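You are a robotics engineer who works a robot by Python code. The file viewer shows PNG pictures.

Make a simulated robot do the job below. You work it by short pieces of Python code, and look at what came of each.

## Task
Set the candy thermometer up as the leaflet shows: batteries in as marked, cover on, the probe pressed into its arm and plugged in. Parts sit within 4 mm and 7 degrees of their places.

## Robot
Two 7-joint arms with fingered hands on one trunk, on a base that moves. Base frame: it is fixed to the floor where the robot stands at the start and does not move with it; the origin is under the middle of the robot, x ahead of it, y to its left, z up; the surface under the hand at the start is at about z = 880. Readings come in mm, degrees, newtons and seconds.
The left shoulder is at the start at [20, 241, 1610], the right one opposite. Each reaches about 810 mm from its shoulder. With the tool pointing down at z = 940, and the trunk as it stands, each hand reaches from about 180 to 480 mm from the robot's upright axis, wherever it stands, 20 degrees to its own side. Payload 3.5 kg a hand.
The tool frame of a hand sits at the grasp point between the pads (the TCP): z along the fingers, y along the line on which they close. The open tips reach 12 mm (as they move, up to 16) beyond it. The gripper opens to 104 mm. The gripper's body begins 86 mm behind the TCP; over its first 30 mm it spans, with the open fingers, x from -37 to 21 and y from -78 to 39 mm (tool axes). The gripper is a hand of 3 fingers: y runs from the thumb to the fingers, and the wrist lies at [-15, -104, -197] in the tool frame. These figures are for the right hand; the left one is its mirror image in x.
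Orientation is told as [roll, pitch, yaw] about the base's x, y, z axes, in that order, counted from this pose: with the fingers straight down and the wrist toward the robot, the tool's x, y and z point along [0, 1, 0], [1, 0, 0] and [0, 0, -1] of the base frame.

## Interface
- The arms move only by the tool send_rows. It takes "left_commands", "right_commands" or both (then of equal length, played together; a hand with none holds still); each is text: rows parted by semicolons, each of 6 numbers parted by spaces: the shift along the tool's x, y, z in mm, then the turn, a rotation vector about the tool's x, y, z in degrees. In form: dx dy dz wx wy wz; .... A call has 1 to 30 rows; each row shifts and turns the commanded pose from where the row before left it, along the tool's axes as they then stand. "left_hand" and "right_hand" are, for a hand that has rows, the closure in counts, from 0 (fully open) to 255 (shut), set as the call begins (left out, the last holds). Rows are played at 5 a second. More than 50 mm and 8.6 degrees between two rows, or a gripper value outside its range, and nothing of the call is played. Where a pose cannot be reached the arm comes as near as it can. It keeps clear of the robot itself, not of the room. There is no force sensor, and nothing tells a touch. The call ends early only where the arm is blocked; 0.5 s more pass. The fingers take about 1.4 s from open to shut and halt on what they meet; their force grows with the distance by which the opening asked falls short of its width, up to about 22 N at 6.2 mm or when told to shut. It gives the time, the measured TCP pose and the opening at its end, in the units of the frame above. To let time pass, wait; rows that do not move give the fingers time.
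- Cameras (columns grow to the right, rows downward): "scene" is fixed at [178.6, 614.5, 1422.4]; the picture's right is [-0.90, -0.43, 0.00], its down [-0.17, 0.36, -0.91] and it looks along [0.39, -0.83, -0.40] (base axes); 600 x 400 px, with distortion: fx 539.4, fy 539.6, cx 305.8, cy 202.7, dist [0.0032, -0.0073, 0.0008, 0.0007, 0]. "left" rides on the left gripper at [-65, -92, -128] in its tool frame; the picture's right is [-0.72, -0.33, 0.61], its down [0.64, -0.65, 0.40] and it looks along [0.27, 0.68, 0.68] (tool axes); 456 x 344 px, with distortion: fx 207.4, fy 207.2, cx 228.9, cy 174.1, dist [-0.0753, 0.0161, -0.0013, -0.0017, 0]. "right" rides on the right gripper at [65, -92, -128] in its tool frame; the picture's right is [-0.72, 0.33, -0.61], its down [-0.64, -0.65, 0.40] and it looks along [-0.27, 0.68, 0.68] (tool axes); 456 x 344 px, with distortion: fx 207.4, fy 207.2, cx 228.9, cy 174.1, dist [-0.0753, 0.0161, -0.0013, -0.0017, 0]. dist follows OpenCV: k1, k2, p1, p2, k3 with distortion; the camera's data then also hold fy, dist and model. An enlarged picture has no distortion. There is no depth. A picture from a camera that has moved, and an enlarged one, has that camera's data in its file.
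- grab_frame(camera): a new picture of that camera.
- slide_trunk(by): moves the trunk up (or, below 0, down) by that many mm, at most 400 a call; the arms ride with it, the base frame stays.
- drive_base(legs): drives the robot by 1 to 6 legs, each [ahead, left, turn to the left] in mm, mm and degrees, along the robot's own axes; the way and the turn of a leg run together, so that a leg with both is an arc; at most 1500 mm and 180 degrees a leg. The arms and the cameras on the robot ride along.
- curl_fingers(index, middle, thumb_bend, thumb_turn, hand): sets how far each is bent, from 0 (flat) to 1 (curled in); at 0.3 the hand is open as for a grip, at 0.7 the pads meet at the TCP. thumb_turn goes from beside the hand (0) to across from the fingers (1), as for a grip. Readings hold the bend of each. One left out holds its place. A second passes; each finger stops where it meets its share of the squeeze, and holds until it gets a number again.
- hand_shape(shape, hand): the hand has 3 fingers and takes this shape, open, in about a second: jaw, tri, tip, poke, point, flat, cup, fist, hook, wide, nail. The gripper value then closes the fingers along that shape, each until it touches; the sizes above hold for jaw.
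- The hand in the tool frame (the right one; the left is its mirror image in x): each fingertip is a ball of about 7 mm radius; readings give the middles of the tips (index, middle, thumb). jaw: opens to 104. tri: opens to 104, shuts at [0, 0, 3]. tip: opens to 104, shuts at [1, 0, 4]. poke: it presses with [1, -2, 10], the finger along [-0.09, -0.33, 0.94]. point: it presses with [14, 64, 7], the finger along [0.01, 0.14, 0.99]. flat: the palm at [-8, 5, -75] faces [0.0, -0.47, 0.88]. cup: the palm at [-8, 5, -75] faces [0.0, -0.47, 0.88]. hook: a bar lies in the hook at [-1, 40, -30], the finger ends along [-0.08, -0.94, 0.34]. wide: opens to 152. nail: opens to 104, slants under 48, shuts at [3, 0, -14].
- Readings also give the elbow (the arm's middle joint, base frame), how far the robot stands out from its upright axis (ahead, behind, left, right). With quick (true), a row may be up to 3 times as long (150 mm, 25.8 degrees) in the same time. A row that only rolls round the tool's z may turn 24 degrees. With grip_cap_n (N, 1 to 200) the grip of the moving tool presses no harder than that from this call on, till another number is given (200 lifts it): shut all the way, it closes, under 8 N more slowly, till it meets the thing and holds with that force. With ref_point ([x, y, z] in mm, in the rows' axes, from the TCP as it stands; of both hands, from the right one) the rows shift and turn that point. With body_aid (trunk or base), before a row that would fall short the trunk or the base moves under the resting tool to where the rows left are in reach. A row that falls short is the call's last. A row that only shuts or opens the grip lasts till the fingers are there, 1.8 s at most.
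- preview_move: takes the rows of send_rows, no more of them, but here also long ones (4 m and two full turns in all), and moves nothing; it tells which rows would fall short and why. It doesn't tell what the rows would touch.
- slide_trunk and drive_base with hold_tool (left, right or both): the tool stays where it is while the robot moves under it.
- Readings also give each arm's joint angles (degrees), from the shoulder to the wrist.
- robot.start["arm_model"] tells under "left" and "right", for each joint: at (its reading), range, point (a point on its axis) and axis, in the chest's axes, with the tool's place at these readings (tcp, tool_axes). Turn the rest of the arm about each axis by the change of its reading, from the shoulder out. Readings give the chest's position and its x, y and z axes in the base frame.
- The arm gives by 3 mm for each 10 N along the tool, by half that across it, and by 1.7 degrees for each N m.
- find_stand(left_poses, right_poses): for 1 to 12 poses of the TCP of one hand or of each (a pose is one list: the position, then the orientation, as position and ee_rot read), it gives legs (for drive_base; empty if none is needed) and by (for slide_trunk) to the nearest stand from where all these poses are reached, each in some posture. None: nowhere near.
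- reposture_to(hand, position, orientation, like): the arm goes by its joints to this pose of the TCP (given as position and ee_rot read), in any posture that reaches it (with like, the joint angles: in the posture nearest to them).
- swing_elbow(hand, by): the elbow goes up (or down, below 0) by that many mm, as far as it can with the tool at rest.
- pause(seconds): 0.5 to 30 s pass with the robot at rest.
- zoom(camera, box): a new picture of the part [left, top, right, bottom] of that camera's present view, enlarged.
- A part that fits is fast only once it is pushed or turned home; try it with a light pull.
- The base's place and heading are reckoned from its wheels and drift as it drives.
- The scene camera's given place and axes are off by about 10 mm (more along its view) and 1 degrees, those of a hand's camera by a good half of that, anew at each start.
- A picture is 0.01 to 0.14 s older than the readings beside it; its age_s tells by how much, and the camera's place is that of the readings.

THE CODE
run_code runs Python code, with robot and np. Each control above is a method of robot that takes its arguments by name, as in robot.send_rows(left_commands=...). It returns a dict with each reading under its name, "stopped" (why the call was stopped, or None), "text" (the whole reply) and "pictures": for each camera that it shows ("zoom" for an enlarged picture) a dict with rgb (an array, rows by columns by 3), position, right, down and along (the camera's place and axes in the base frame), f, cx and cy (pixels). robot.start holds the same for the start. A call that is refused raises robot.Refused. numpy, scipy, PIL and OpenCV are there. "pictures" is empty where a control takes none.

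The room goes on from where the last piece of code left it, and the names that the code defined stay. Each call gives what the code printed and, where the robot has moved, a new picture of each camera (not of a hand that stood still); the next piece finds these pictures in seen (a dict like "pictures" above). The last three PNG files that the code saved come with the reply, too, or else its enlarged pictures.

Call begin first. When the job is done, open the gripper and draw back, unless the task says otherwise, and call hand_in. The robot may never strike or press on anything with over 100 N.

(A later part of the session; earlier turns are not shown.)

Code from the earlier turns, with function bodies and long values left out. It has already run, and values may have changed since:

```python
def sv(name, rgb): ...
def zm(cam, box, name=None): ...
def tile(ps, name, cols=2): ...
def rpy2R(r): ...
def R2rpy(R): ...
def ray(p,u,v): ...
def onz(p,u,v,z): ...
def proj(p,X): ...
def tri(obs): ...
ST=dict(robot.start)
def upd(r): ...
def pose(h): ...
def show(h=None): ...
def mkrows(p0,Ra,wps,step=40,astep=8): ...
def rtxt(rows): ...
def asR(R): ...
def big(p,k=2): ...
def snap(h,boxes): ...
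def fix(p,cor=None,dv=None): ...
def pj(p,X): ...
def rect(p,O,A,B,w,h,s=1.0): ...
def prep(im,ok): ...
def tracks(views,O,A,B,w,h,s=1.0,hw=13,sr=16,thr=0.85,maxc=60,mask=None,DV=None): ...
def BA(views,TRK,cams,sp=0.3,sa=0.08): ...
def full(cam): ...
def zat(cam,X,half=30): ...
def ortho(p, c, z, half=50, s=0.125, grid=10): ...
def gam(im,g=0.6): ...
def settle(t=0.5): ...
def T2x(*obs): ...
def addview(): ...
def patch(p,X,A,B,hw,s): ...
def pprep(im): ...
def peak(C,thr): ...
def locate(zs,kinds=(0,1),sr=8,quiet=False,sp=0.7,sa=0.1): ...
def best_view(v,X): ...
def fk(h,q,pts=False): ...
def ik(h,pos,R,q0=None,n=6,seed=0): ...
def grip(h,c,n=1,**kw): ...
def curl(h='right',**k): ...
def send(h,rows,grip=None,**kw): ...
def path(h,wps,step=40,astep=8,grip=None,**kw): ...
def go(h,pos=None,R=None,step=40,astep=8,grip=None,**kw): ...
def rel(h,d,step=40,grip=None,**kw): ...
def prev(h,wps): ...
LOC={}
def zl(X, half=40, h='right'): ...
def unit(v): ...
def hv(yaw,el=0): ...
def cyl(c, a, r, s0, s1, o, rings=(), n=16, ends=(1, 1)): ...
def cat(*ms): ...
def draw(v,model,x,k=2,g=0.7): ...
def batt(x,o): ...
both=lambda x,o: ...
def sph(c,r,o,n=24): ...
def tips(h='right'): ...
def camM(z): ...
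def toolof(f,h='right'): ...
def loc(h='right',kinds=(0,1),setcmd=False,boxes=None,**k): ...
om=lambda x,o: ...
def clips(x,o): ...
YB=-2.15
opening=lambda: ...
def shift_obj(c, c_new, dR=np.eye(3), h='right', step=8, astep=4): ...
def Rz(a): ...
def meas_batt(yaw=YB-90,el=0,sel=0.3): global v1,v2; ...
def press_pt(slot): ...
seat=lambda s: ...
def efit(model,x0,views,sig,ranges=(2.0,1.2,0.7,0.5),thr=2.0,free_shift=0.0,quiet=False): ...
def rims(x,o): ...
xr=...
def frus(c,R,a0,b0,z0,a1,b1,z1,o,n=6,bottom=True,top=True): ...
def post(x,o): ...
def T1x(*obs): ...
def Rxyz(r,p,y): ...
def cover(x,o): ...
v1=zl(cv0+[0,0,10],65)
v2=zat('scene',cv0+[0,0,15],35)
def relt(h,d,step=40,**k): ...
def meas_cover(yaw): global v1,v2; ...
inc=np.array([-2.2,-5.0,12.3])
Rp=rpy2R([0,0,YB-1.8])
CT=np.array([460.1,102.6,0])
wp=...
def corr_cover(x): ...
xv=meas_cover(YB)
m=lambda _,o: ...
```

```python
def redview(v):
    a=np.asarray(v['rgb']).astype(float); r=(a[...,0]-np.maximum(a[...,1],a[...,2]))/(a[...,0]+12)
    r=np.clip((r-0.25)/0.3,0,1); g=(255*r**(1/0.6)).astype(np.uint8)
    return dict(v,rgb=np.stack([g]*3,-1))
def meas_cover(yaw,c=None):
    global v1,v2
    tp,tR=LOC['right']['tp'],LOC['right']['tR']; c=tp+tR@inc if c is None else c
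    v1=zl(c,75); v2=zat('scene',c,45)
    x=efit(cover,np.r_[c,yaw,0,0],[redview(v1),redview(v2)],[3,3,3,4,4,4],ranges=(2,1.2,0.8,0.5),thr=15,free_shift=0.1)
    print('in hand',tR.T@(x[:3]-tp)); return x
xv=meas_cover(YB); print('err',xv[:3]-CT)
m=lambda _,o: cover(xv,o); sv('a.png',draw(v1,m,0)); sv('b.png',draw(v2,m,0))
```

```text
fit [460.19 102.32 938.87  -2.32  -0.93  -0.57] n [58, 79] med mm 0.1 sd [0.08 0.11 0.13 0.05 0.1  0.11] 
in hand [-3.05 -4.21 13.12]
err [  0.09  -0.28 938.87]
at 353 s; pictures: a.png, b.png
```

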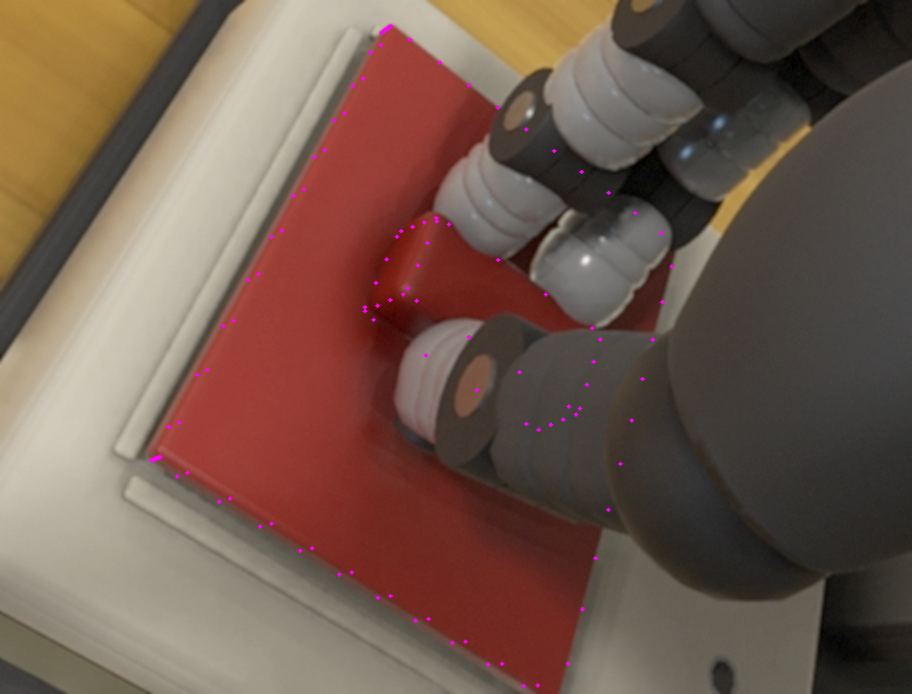

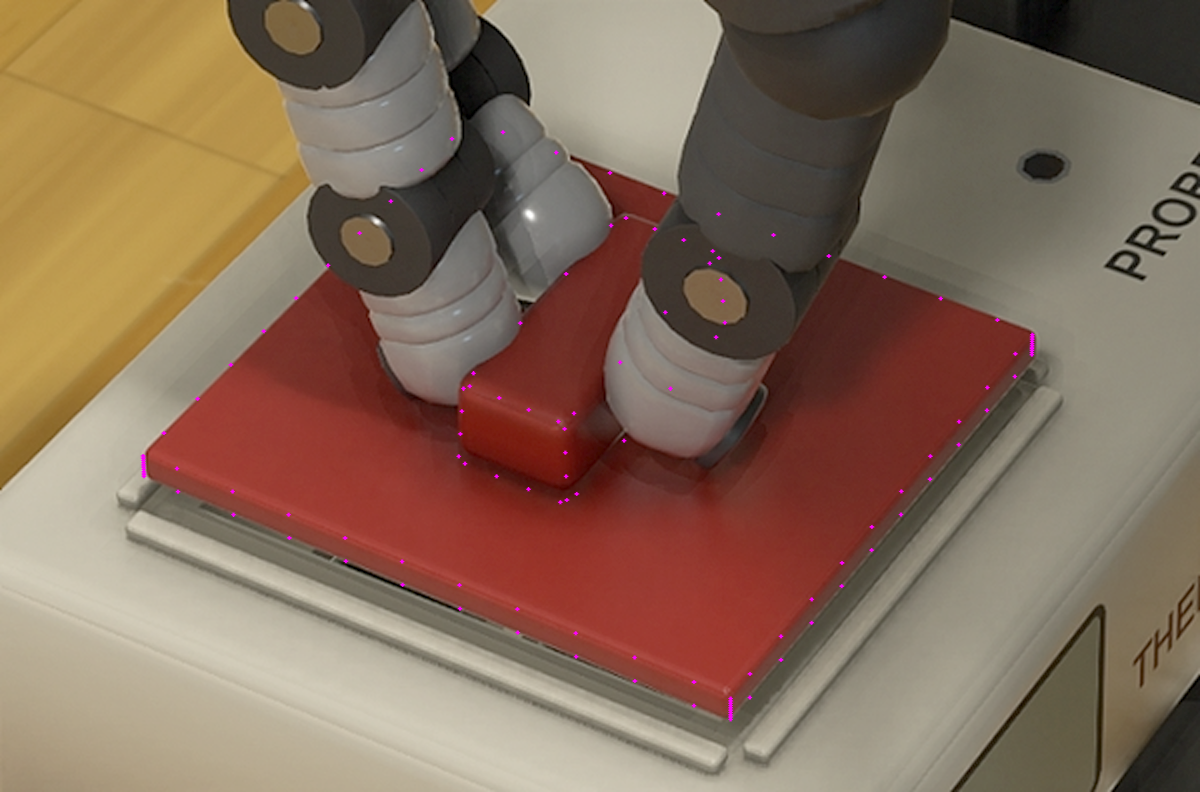

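```python
inc=np.array([-2.7,-4.4,12.8])
for i in range(5):
    rel('right',[0,0.06,-2],step=1); settle(); loc(); xv=meas_cover(YB,c=np.r_[xv[:2],max(933.7,xv[2]-1.5)]); print('   err',xv[:3]-CT,ST['right_gripper_width'])
m=lambda _,o: cover(xv,o); sv('a.png',draw(v1,m,0)); sv('b.png',draw(v2,m,0))
```

```text
loc [465.29 105.19 949.91] [ 0.82 -1.13 -3.81] dv [-0.39 -0.23  0.61] true-cmd [-0.61 -1.04 -1.06] [-0.35  0.15  0.21]
fit [460.38 103.32 937.49  -2.51  -0.93  -0.67] n [60, 76] med mm 0.14 sd [0.09 0.11 0.14 0.05 0.1  0.11] 
in hand [-2.37 -5.02 12.29]
   err [  0.28   0.72 937.49] 4.6
loc [464.98 106.07 948.7 ] [ 0.83 -1.12 -3.83] dv [ 0.44 -0.62 -0.29] true-cmd [-0.92 -0.22 -0.26] [-0.34  0.15  0.19]
fit [461.12 103.6  935.59  -0.76   0.05  -0.63] n [62, 78] med mm 0.08 sd [0.08 0.11 0.13 0.04 0.1  0.1 ] 
in hand [-2.91 -3.94 12.99]
   err [  1.02   1.   935.59] 5.0
loc [465.15 106.04 948.23] [ 0.94 -1.06 -3.77] dv [ 0.33  1.68 -0.05] true-cmd [-0.75 -0.32  1.26] [-0.23  0.2   0.26]
fit [461.17 104.04 935.81  -1.38   0.05  -0.11] n [55, 75] med mm 0.09 sd [0.08 0.11 0.13 0.07 0.09 0.1 ] 
in hand [-2.46 -4.06 12.31]
   err [  1.07   1.44 935.81] 5.8
loc [465.24 106.2  948.13] [ 1.18 -1.09 -4.12] dv [ 0.34  1.56 -0.01] true-cmd [-0.66 -0.21  3.17] [ 0.02  0.16 -0.09]
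fit [461.23 104.08 935.76  -1.23   0.04  -0.21] n [56, 79] med mm 0.11 sd [0.08 0.11 0.13 0.07 0.09 0.1 ] 
in hand [-2.66 -4.08 12.25]
   err [  1.13   1.48 935.76] 5.8
off by [-0.4  -1.67  4.74] 0.2
loc [465.39 106.25 948.02] [ 1.22 -1.09 -4.12] dv [-1.52  0.94 -0.29] true-cmd [-0.51 -0.22  5.06] [ 0.05  0.16 -0.09]
fit [461.28 104.07 935.69  -1.24   0.04  -0.18] n [54, 76] med mm 0.09 sd [0.08 0.11 0.13 0.07 0.09 0.1 ] 
in hand [-2.73 -4.17 12.19]
   err [  1.18   1.47 935.69] 5.9
at 362 s; pictures: scene, right, a.png, b.png
```

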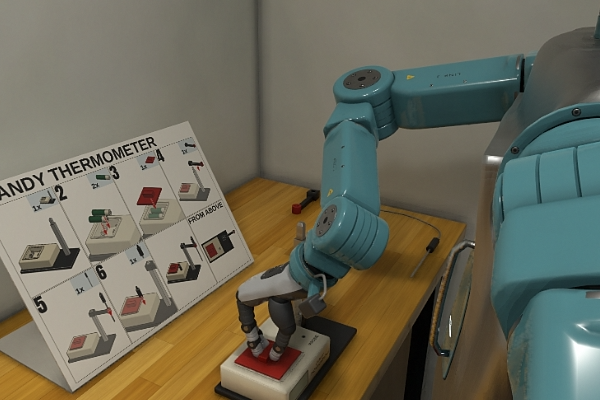

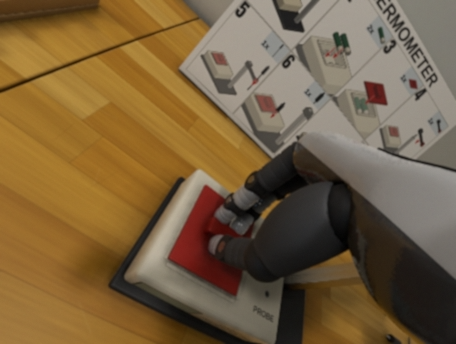

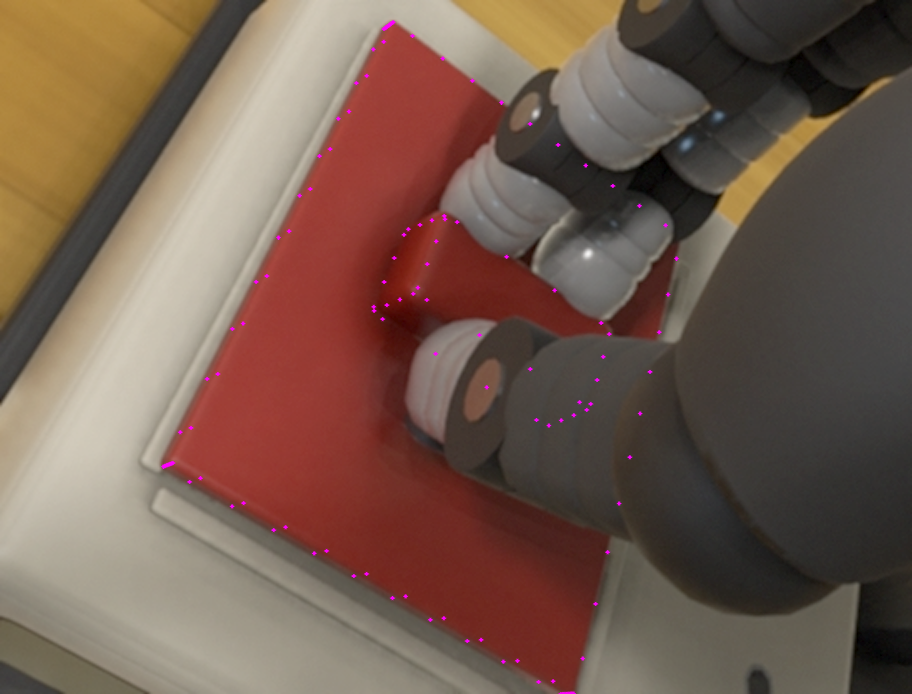

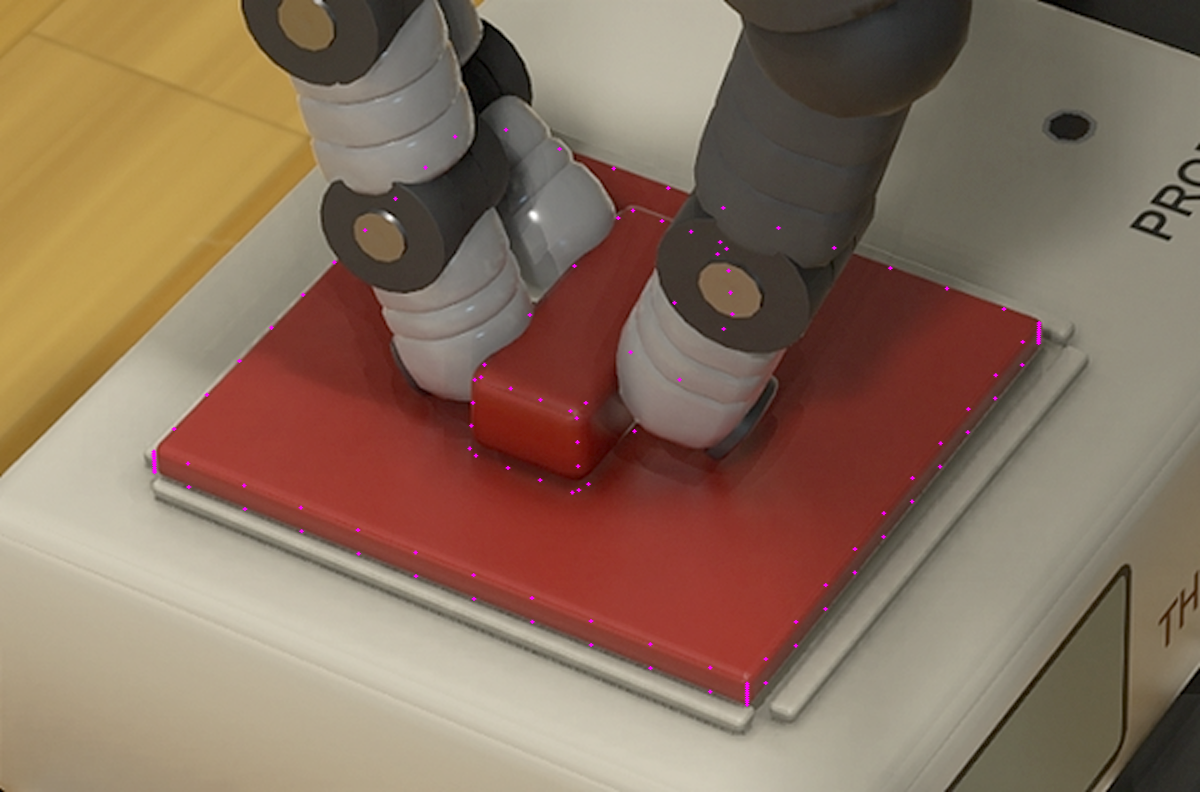

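```python
rel('right',[0,0,6.5],step=2); settle(); loc(); xv=meas_cover(YB,c=xv[:3]); print('   err',xv[:3]-CT)
for i in range(2):
    shift_obj(xv[:3],CT+[0,0,936.3],Rz(YB-xv[3]),step=2); settle(); loc(); xv=meas_cover(YB,c=CT+[0,0,936.3]); print('   err',xv[:3]-CT)
    if np.abs(xv[:2]-CT[:2]).max()<0.45: break
m=lambda _,o: cover(xv,o); sv('a.png',draw(v1,m,0)); sv('b.png',draw(v2,m,0))
```

```text
loc [465.86 104.81 948.53] [ 1.03 -1.13 -4.21] dv [ 0.3   0.16 -0.94] true-cmd [-0.04 -1.67 -0.93] [-0.14  0.13 -0.18]
fit [461.51 103.42 935.99  -3.84  -0.     0.15] n [61, 72] med mm 0.1 sd [0.09 0.11 0.14 0.06 0.09 0.1 ] 
in hand [-1.92 -4.49 12.42]
   err [  1.41   0.82 935.99]
loc [464.77 105.24 948.76] [ 1.1  -1.12 -2.39] dv [1.06 0.64 0.56] true-cmd [ 0.32 -0.53 -1.01] [-0.07  0.13 -0.05]
fit [460.73 103.57 935.95  -1.41   0.45   0.74] n [66, 70] med mm 0.13 sd [0.09 0.11 0.14 0.06 0.1  0.1 ] 
in hand [-2.08 -4.22 12.69]
   err [  0.63   0.97 935.95]
loc [464.25 104.02 948.82] [ 1.1  -1.11 -2.9 ] dv [-1.03  0.04 -0.85] true-cmd [ 0.41 -0.73 -1.31] [-0.07  0.15  0.18]
fit [460.27 102.35 935.95  -1.2    0.76   0.84] n [62, 69] med mm 0.11 sd [0.09 0.11 0.14 0.06 0.09 0.1 ] 
in hand [-2.12 -4.14 12.75]
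   err [  0.17  -0.25 935.95]
at 367 s; pictures: scene, a.png, b.png
```

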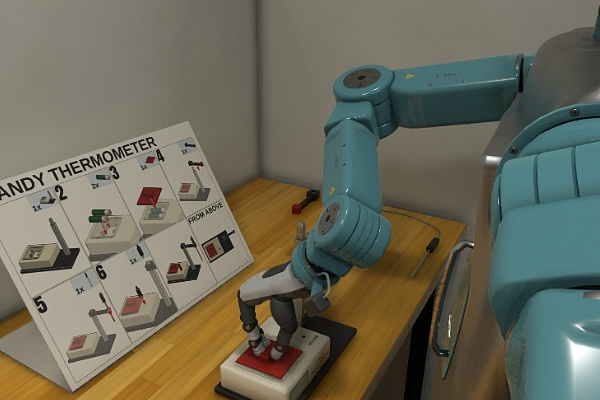

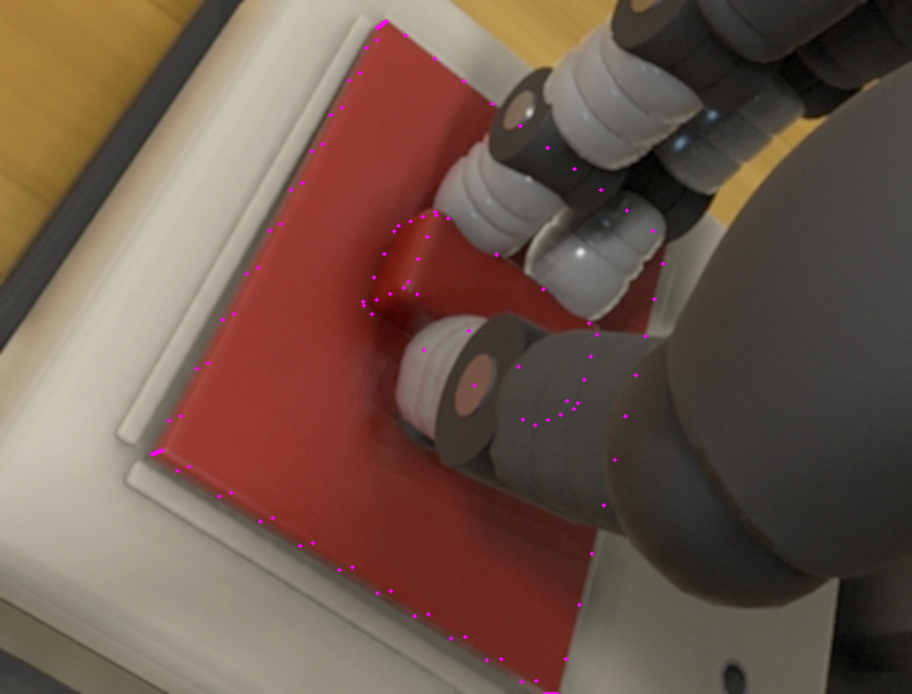

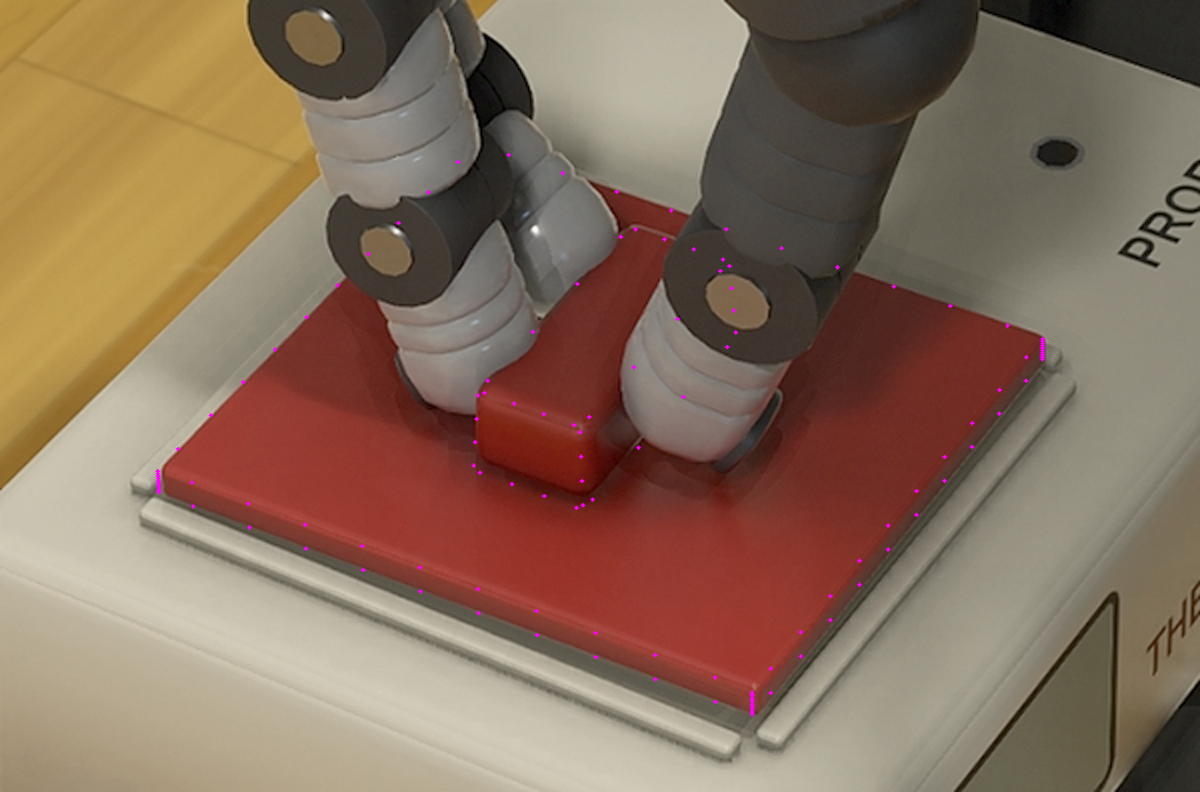

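```python
shift_obj(xv[:3],CT+[0,-0.2,934.2],Rz(-0.7),step=1); settle(); loc(); xv=meas_cover(YB,c=CT+[0,0,935]); print('   err',xv[:3]-CT)
for i in range(3):
    rel('right',[0,0,-2],step=1); settle(); loc(); xv=meas_cover(YB,c=np.r_[xv[:2],max(933.7,xv[2]-1)]); print('   err',xv[:3]-CT,ST['right_gripper_width'])
m=lambda _,o: cover(xv,o); sv('a.png',draw(v1,m,0)); sv('b.png',draw(v2,m,0))
```

```text
loc [463.34 103.96 947.67] [ 1.08 -1.1  -3.87] dv [-0.95  1.45  0.21] true-cmd [-0.35 -0.79 -0.7 ] [-0.08  0.16 -0.09]
fit [459.51 101.87 934.86  -1.38   0.05   1.36] n [54, 76] med mm 0.09 sd [0.08 0.11 0.13 0.07 0.09 0.1 ] 
in hand [-2.59 -3.92 12.7 ]
   err [ -0.59  -0.73 934.86]
loc [463.21 103.95 947.39] [ 1.24 -1.11 -3.87] dv [-0.34  0.58  0.58] true-cmd [-0.48 -0.81  1.01] [ 0.07  0.14 -0.09]
fit [459.51 101.97 934.91  -1.67   0.     1.51] n [57, 73] med mm 0.1 sd [0.08 0.11 0.13 0.06 0.09 0.1 ] 
in hand [-2.49 -3.79 12.36]
   err [ -0.59  -0.63 934.91] 5.2
loc [463.52 104.03 947.34] [ 1.26 -1.01 -3.79] dv [-0.39  0.67  0.5 ] true-cmd [-0.17 -0.73  2.96] [ 0.1   0.24 -0.01]
fit [459.56 101.99 934.88  -1.74   0.02   1.56] n [57, 70] med mm 0.08 sd [0.08 0.11 0.13 0.06 0.09 0.1 ] 
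in hand [-2.57 -4.03 12.33]
   err [ -0.54  -0.61 934.88] 5.3
loc [463.59 104.17 947.24] [ 1.33 -0.93 -3.77] dv [0.12 0.82 0.62] true-cmd [-0.1  -0.58  4.86] [0.18 0.32 0.01]
fit [459.61 102.   934.88  -1.81   0.     1.64] n [57, 68] med mm 0.09 sd [0.08 0.11 0.13 0.06 0.09 0.1 ] 
in hand [-2.71 -4.02 12.23]
   err [ -0.49  -0.6  934.88] 5.3
at 373 s; pictures: scene, a.png, b.png
```

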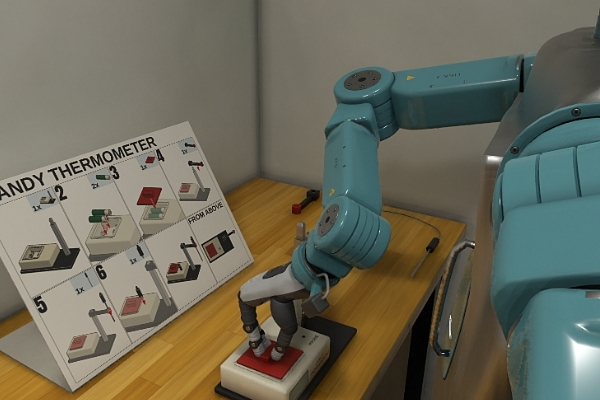

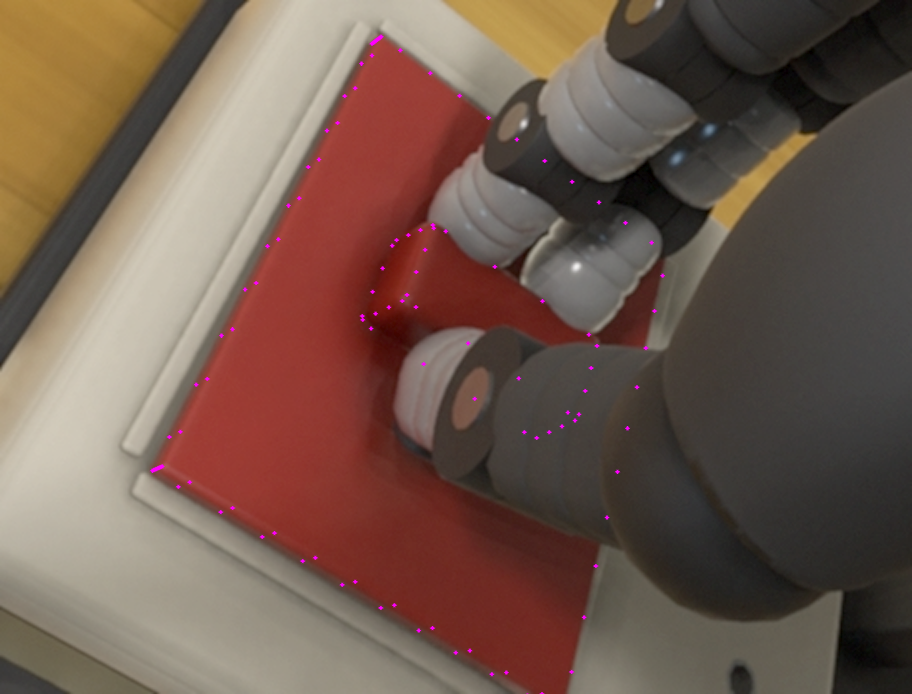

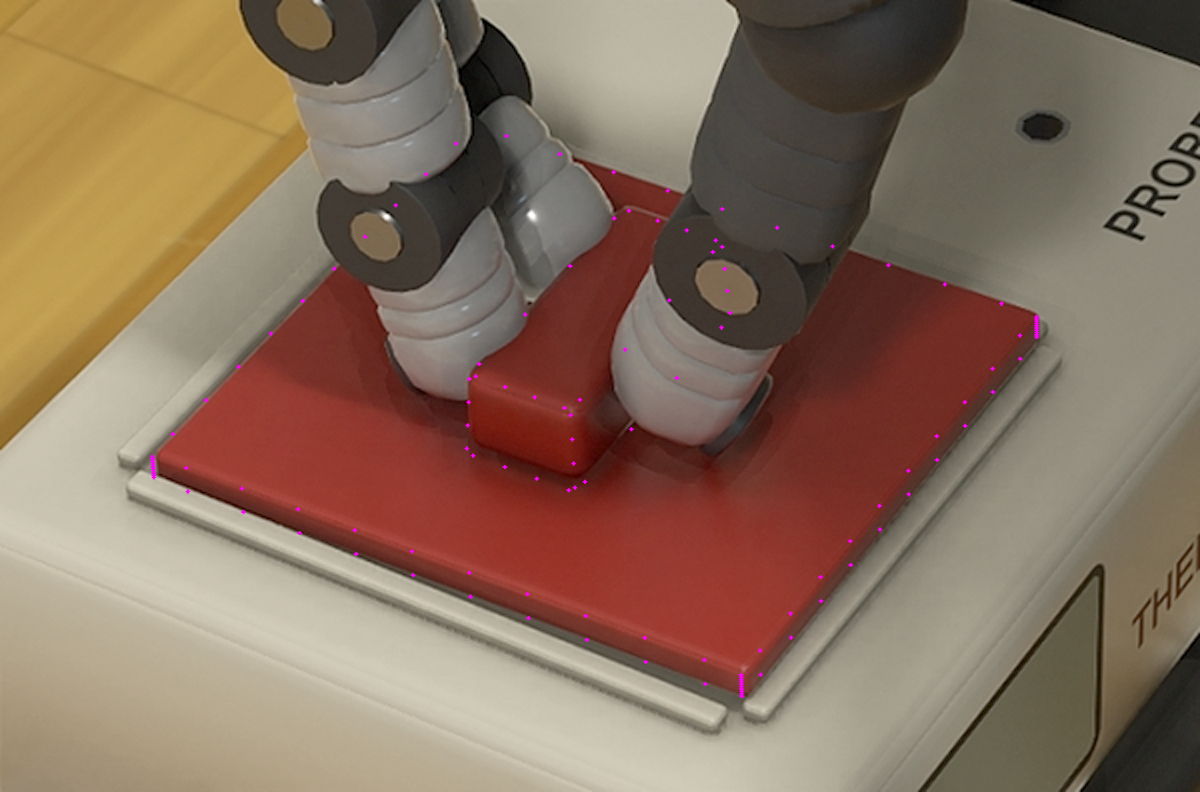

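```python
def stepc(d):
    global xv
    rel('right',d,step=1); settle(); loc(); xv=meas_cover(YB,c=np.r_[xv[:2],max(933.7,xv[2]-0.5)]); print('   err',xv[:3]-CT,ST['right_gripper_width'])
stepc([0.3,0.3,4.5]); stepc([0.7,0.3,0]); stepc([0,0,-2])
m=lambda _,o: cover(xv,o); sv('a.png',draw(v1,m,0)); sv('b.png',draw(v2,m,0))
```

```text
loc [463.6  103.95 947.44] [ 1.19 -1.05 -3.8 ] dv [-0.49  0.78 -0.03] true-cmd [-0.39 -1.11  0.56] [ 0.03  0.2  -0.02]
fit [459.6  102.03 934.88  -1.76  -0.01   1.57] n [59, 68] med mm 0.08 sd [0.08 0.11 0.13 0.06 0.09 0.1 ] 
in hand [-2.44 -4.09 12.44]
   err [ -0.5   -0.57 934.88] 5.3
loc [463.95 104.06 947.46] [ 1.16 -0.93 -3.72] dv [-0.45  0.81 -0.04] true-cmd [-0.73 -1.29  0.58] [0.01 0.33 0.06]
fit [459.61 102.   934.87  -1.82   0.01   1.61] n [58, 68] med mm 0.08 sd [0.08 0.11 0.13 0.06 0.09 0.1 ] 
in hand [-2.59 -4.4  12.46]
   err [ -0.49  -0.6  934.87] 5.6
loc [463.82 104.03 947.45] [ 1.27 -0.9  -3.73] dv [-0.44  0.43 -0.29] true-cmd [-0.87 -1.32  2.58] [0.12 0.34 0.06]
fit [459.56 102.03 934.94  -1.85  -0.01   1.61] n [62, 68] med mm 0.1 sd [0.09 0.11 0.14 0.06 0.09 0.1 ] 
in hand [-2.55 -4.32 12.4 ]
   err [ -0.54  -0.57 934.94] 5.6
at 378 s; pictures: scene, a.png, b.png
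```

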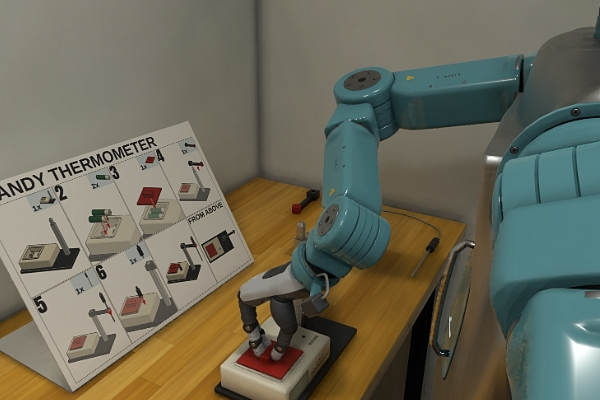

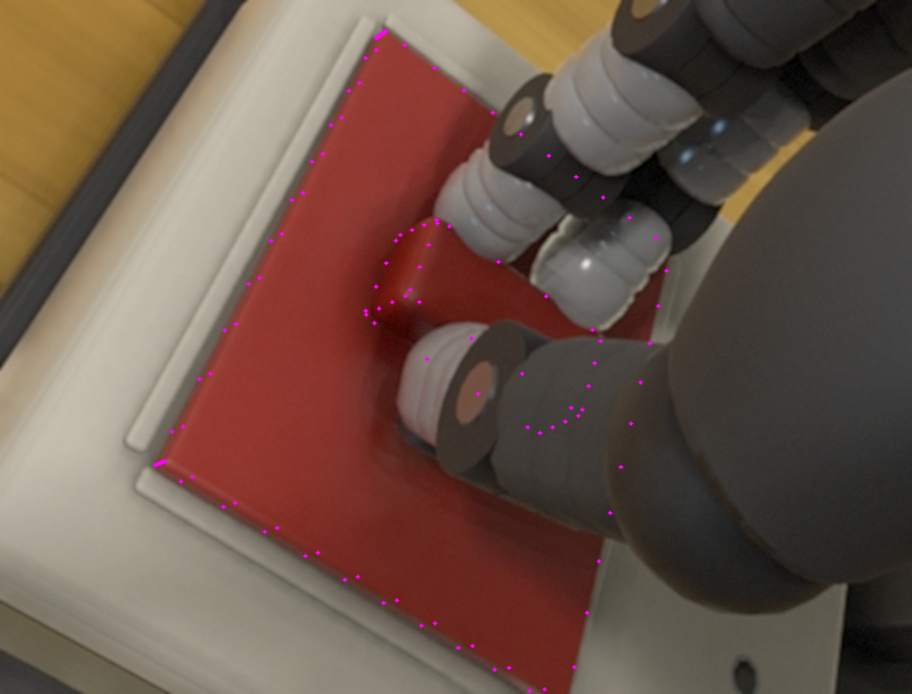

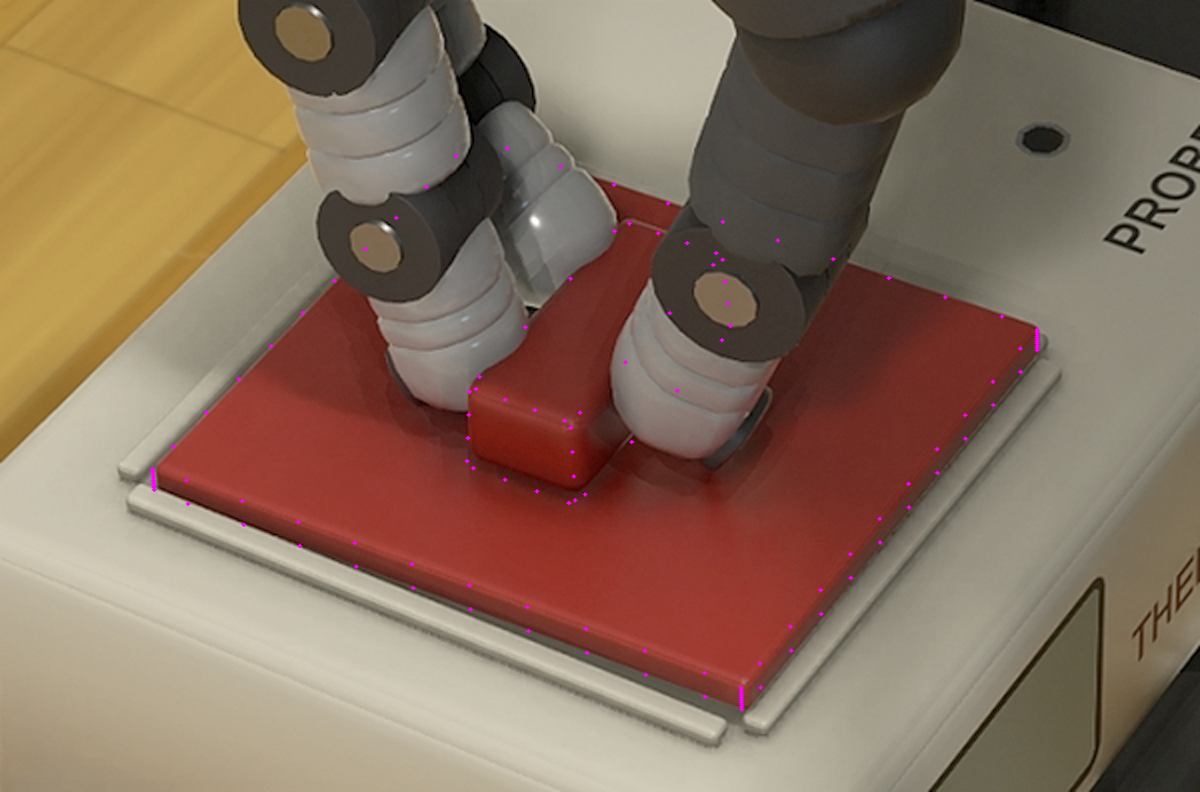

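```python
stepc([0,0,3.3]); 
if xv[0]-CT[0]<-0.2: stepc([0.6,0,0])
if xv[0]-CT[0]<-0.2: stepc([0.6,0,0.3])
m=lambda _,o: cover(xv,o); sv('b.png',draw(v2,m,0))
```

```text
loc [463.87 103.96 947.43] [ 1.2  -0.98 -3.74] dv [-0.43  0.46 -0.43] true-cmd [-0.82 -1.4  -0.75] [0.04 0.27 0.04]
fit [459.57 101.99 934.87  -1.82   0.02   1.59] n [59, 69] med mm 0.09 sd [0.08 0.11 0.13 0.06 0.09 0.1 ] 
in hand [-2.5  -4.38 12.43]
   err [ -0.53  -0.61 934.87] 5.6
loc [464.08 104.22 947.5 ] [ 1.17 -0.95 -3.81] dv [-0.46  0.38 -0.71] true-cmd [-1.21 -1.14 -0.67] [ 0.01  0.31 -0.03]
fit [459.6  101.99 934.87  -1.72   0.01   1.54] n [57, 68] med mm 0.09 sd [0.08 0.11 0.13 0.06 0.09 0.1 ] 
in hand [-2.78 -4.53 12.51]
   err [ -0.5   -0.61 934.87] 5.2
loc [464.23 104.02 947.58] [ 1.17 -0.94 -3.76] dv [-0.46  0.43 -0.63] true-cmd [-1.66 -1.34 -0.9 ] [0.01 0.32 0.02]
fit [459.58 101.99 934.89  -1.67   0.02   1.5 ] n [57, 69] med mm 0.08 sd [0.08 0.11 0.13 0.06 0.09 0.1 ] 
in hand [-2.58 -4.71 12.56]
   err [ -0.52  -0.61 934.89] 5.2
at 383 s; pictures: scene, b.png
```

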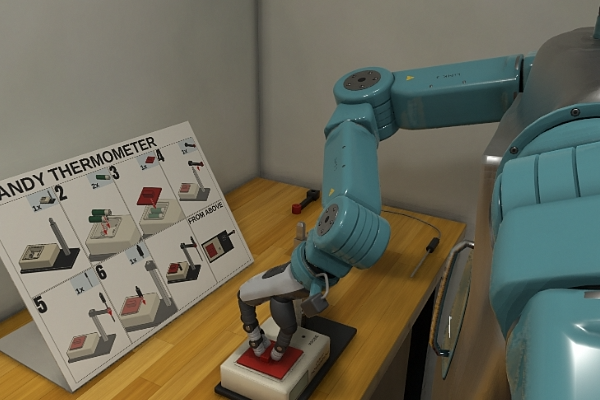

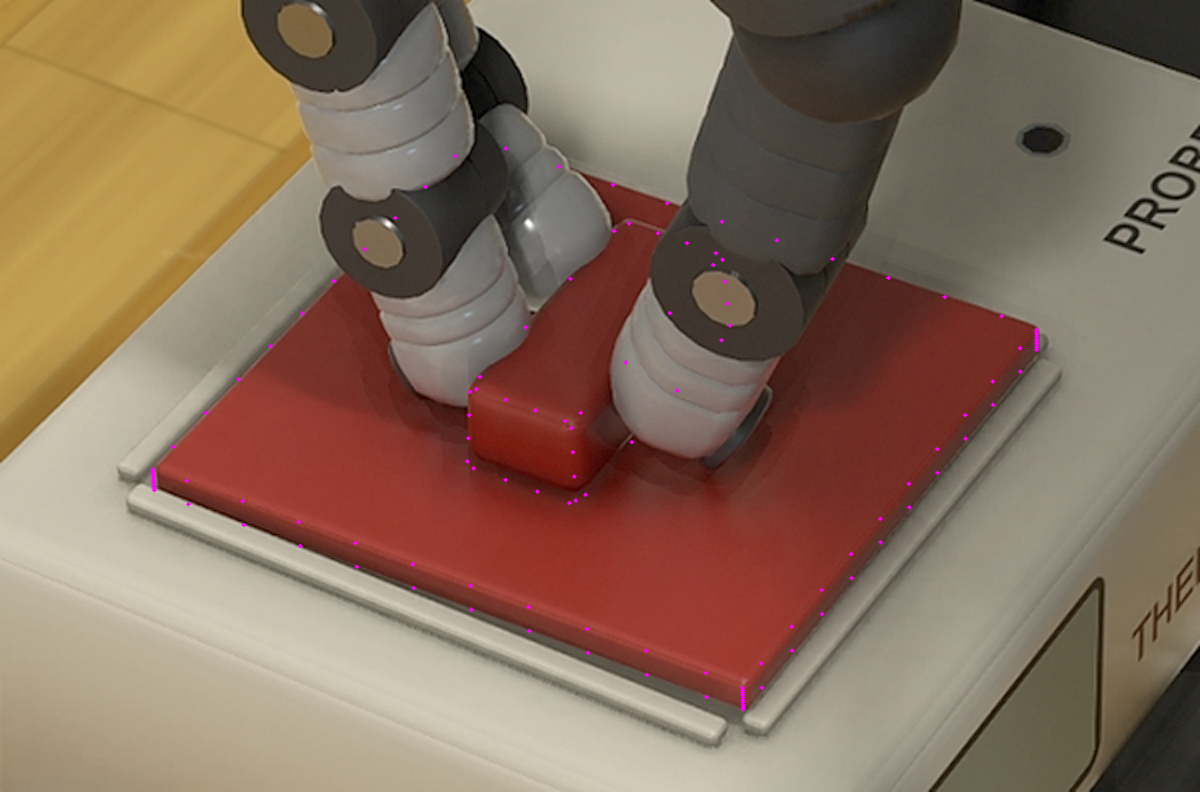

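```python
stepc([-0.6,0,1.0]); stepc([0,0,1.0])
m=lambda _,o: cover(xv,o); sv('b.png',draw(v2,m,0))
```

```text
loc [464.41 104.16 947.73] [ 1.08 -1.04 -3.83] dv [-0.39  0.38 -0.62] true-cmd [-0.87 -1.19 -1.75] [-0.09  0.22 -0.05]
fit [459.61 102.01 934.87  -1.71   0.02   1.53] n [58, 70] med mm 0.1 sd [0.08 0.11 0.13 0.06 0.09 0.1 ] 
in hand [-2.71 -4.88 12.72]
   err [ -0.49  -0.59 934.87] 5.2
loc [464.31 104.   947.87] [ 1.08 -1.14 -3.84] dv [-1.11  1.12  0.36] true-cmd [-0.98 -1.36 -2.61] [-0.09  0.11 -0.06]
fit [459.62 102.   934.87  -1.78   0.02   1.59] n [58, 69] med mm 0.09 sd [0.08 0.11 0.13 0.06 0.09 0.1 ] 
in hand [-2.55 -4.8  12.87]
   err [ -0.48  -0.6  934.87] 5.2
at 386 s; pictures: scene, b.png
```

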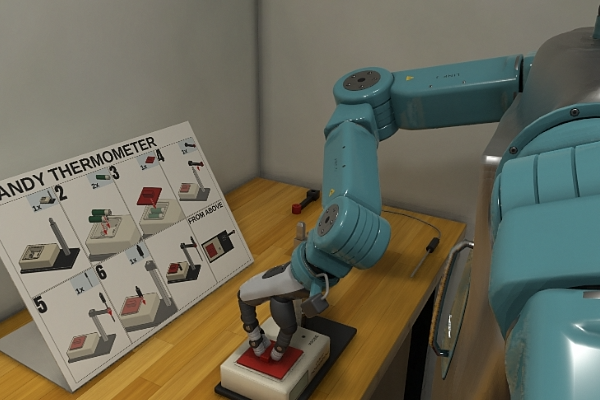

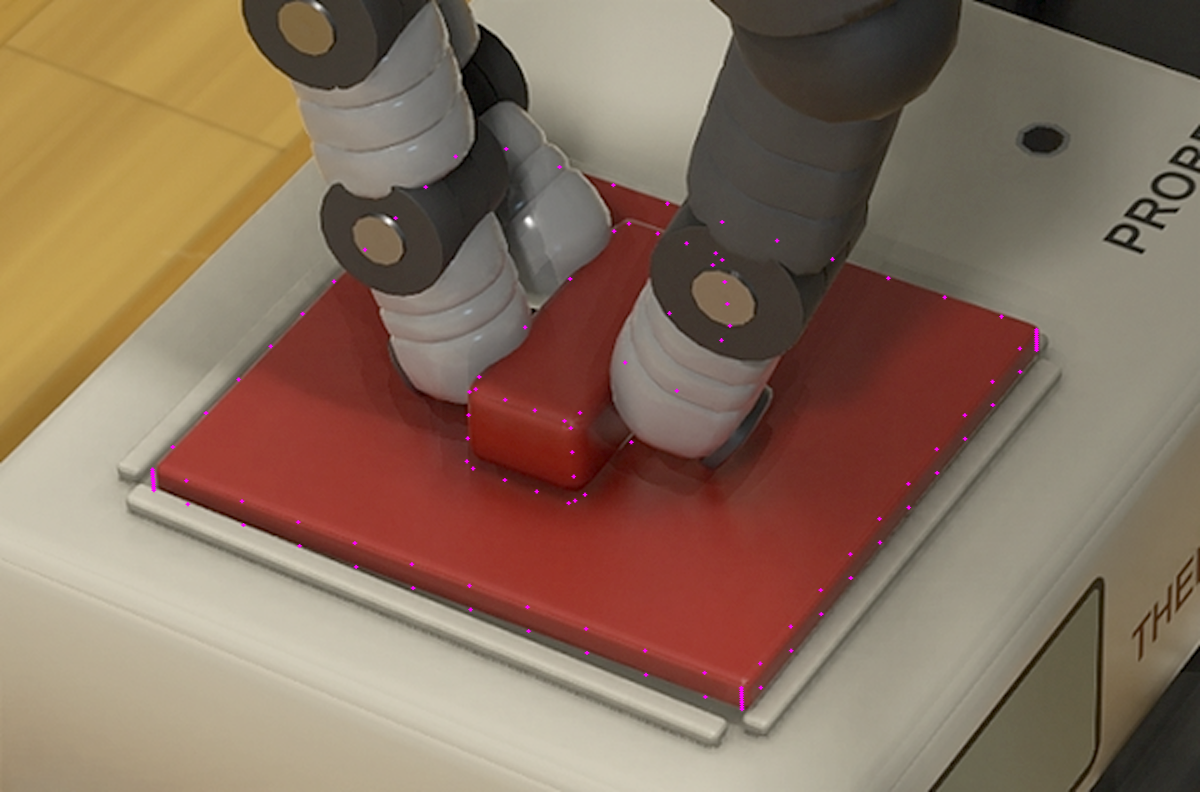

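```python
rel('right',[0.4,0,-2.0],step=1); grip('right',180); rel('right',[0,0,25],step=8)
go('right',[450,95,1000],[0,0,0],step=15); settle(); loc()
va=zl(CT+[-25,0,933],55)
go('right',[520,60,1000],[0,0,10],step=15); settle(); loc()
vb=zl(CT+[-15,0,933],70); v2=zat('scene',CT+[-15,0,933],35)
xv=efit(cover,xv,[redview(va),redview(vb),redview(v2)],[3,3,3,4,4,4],ranges=(1.2,0.8,0.5),thr=15,free_shift=0.1); print(xv[:3]-CT)
sv('a.png',gam(big(va))); sv('b.png',gam(big(vb))); sv('c.png',gam(big(v2)))
```

```text
180 35.1 [[6.0, 22.9, 3.7], [-11.3, 22.8, 4.7], [-0.1, -28.4, 3.2]] [0.58, 0.58, 0.55, 1.0]
loc [449.47  93.63 998.15] [-0.1   0.23 -0.06] dv [-0.54  1.05  0.52] true-cmd [-0.53 -1.37 -1.85] [-0.1   0.23 -0.06]
loc [518.93  57.73 997.48] [-0.14  0.02 10.03] dv [ 0.32  1.56 -0.56] true-cmd [-1.07 -2.27 -2.52] [-0.14 -0.    0.03]
fit [459.04 102.7  936.1   -1.6    0.09   1.67] n [57, 58, 66] med mm 0.09 sd [0.04 0.07 0.1  0.04 0.09 0.09] 
[ -1.06   0.1  936.1 ]
at 395 s; pictures: scene, right, a.png, b.png, c.png
```

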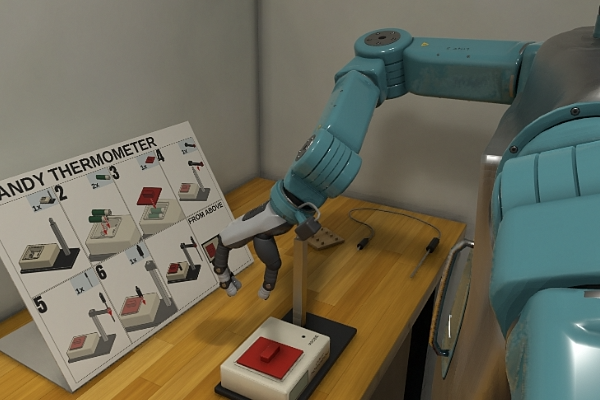

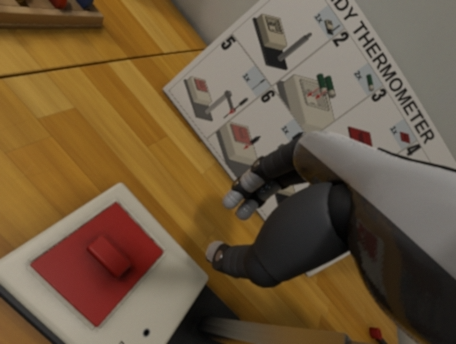

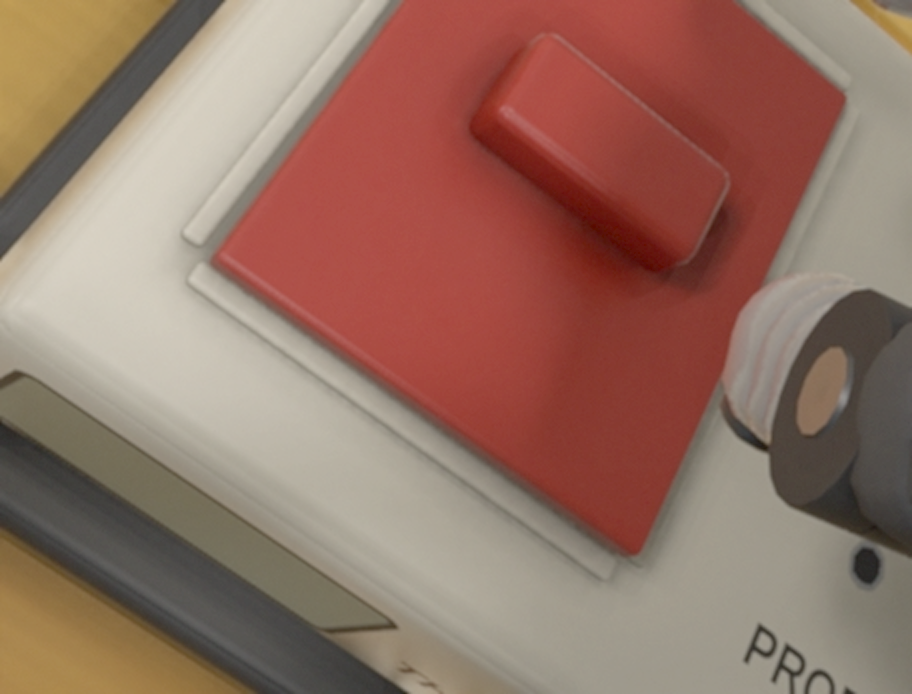

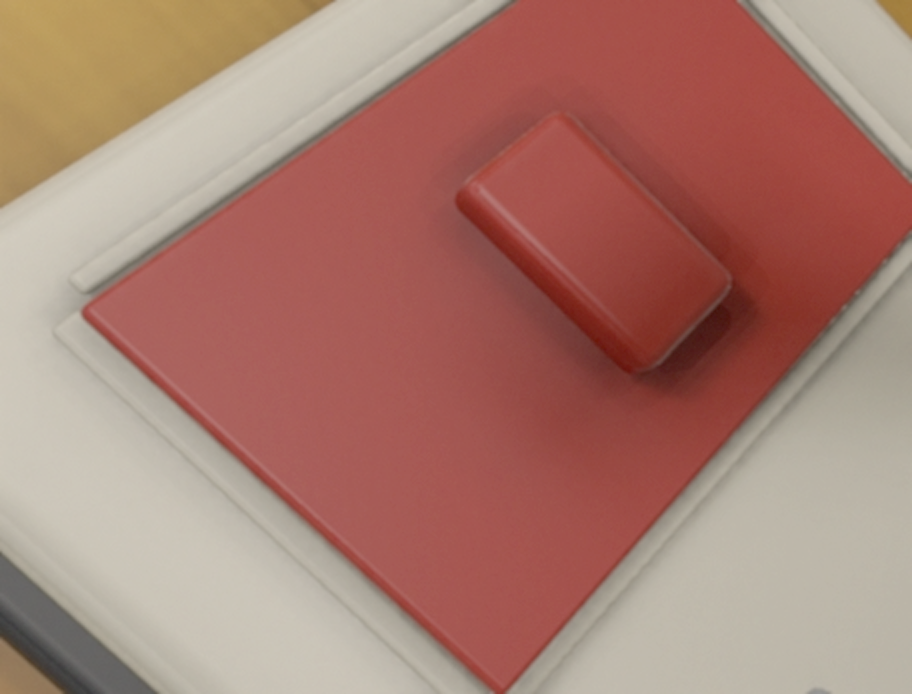

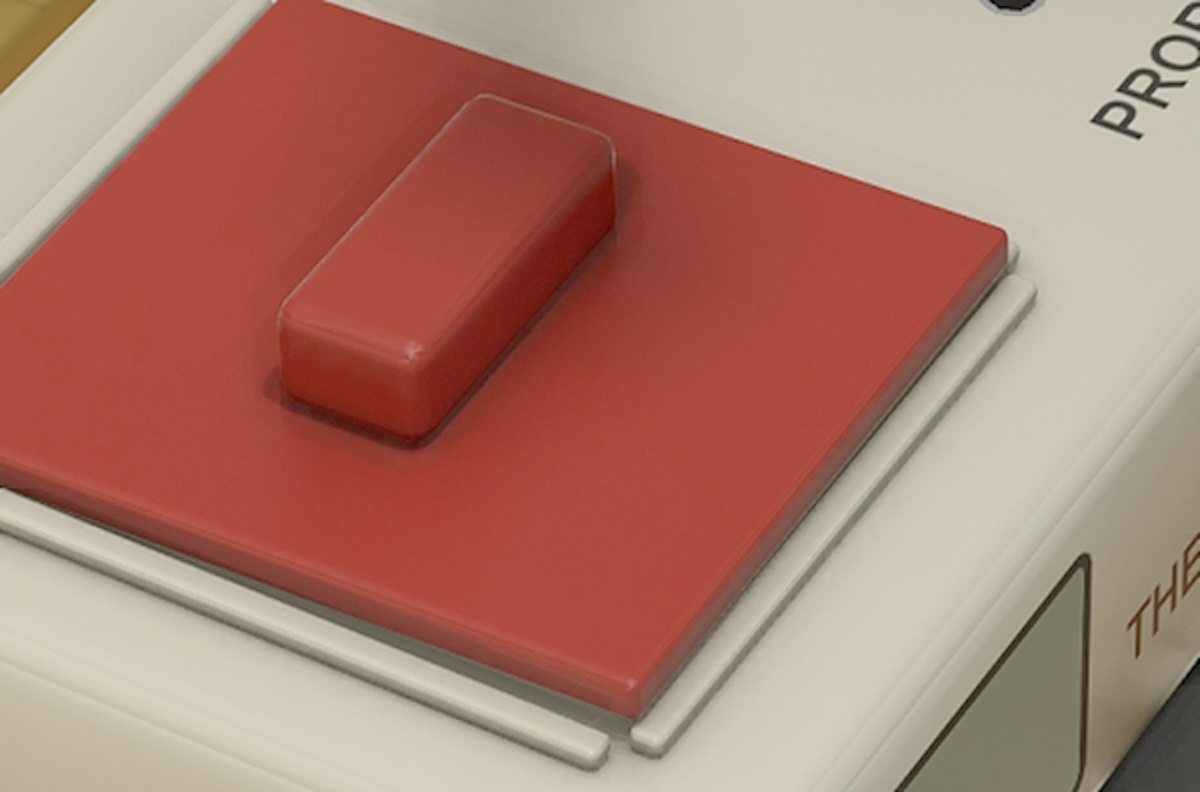

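```python
grip('right',185)
cv0=np.array([459.6,102.0,934.9]); Rc=rpy2R([0,0,-1.8]); gC=cv0-Rc@[-2.5,1.0,0]
go('right',gC+[0,0,30],Rc,step=15); settle(); loc(setcmd=True)
go('right',gC+[0,0,12.0],Rc,step=5); settle(); loc()
grip('right',255,grip_cap_n=10); settle(); loc(); print(ST['right_fingertips'])
xv=meas_cover(YB,c=cv0); print('   err',xv[:3]-CT)
for i in range(3):
    rel('right',[0,0,1.5],step=1); settle(); loc(); xv=meas_cover(YB,c=xv[:3]+[0,0,0.3]); print('   err',xv[:3]-CT,ST['right_gripper_width'])
m=lambda _,o: cat(cover(xv,o),rims(xr,o)); sv('b.png',draw(v2,m,0))
```

```text
185 26.1 [[6.0, 17.8, 2.2], [-11.1, 18.5, 4.5], [1.7, -16.9, 1.9]] [0.63, 0.61, 0.6, 1.0]
loc [457.63 102.59 962.69] [ 0.04  0.02 -1.82] dv [-0.51 -0.31 -0.94] true-cmd [-1.04 -1.94 -2.21] [ 0.04  0.02 -0.02]
loc [457.92 104.67 947.51] [ 0.05  0.09 -1.82] dv [ 0.12 -0.27  1.31] true-cmd [-0.76  0.14  0.61] [ 0.06  0.08 -0.02]
255 10.5 [[6.2, 11.3, 3.8], [-11.3, 11.9, 4.0], [-0.3, -13.4, 2.3]] [0.67, 0.66, 0.66, 1.0]
loc [458.7  105.24 947.43] [ 0.05 -0.01 -1.8 ] dv [ 0.18 -0.21  1.39] true-cmd [0.02 0.71 0.53] [ 0.05 -0.01 -0.  ]
[[6.2, 11.3, 3.8], [-11.5, 11.8, 4.2], [-0.3, -13.4, 2.3]]
fit [459.53 102.11 935.07  -1.81   0.06   1.73] n [55, 67] med mm 0.09 sd [0.09 0.11 0.14 0.06 0.09 0.1 ] 
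in hand [-3.11  0.92 12.36]
   err [ -0.57  -0.49 935.07]
loc [458.88 105.24 947.88] [ 0.05  0.02 -1.81] dv [ 0.93  1.52 -0.04] true-cmd [ 0.2   0.71 -0.52] [ 0.05  0.02 -0.01]
fit [459.58 102.08 935.05  -1.75   0.06   1.68] n [54, 67] med mm 0.09 sd [0.09 0.11 0.14 0.06 0.09 0.1 ] 
in hand [-3.14  0.8  12.83]
   err [ -0.52  -0.52 935.05] 10.0
loc [458.82 105.6  948.39] [ 0.03  0.03 -1.83] dv [ 0.93  1.54 -0.03] true-cmd [ 0.14  1.07 -1.51] [ 0.03  0.03 -0.03]
fit [459.53 102.11 935.09  -1.76   0.08   1.68] n [54, 68] med mm 0.09 sd [0.09 0.11 0.14 0.06 0.09 0.1 ] 
in hand [-3.47  0.82 13.29]
   err [ -0.57  -0.49 935.09] 9.8
loc [458.37 105.58 952.6 ] [ 0.04  0.02 -1.81] dv [-0.79  1.27  0.08] true-cmd [-0.31  1.05  1.2 ] [ 0.04  0.01 -0.01]
fit [460.16 101.32 935.9   -0.39   0.75  -0.7 ] n [63, 32] med mm 0.11 sd [0.08 0.11 0.15 0.05 0.17 0.12] 
in hand [-4.21  1.93 16.71]
   err [  0.06  -1.28 935.9 ] 9.8
at 408 s; pictures: scene, right, b.png
```

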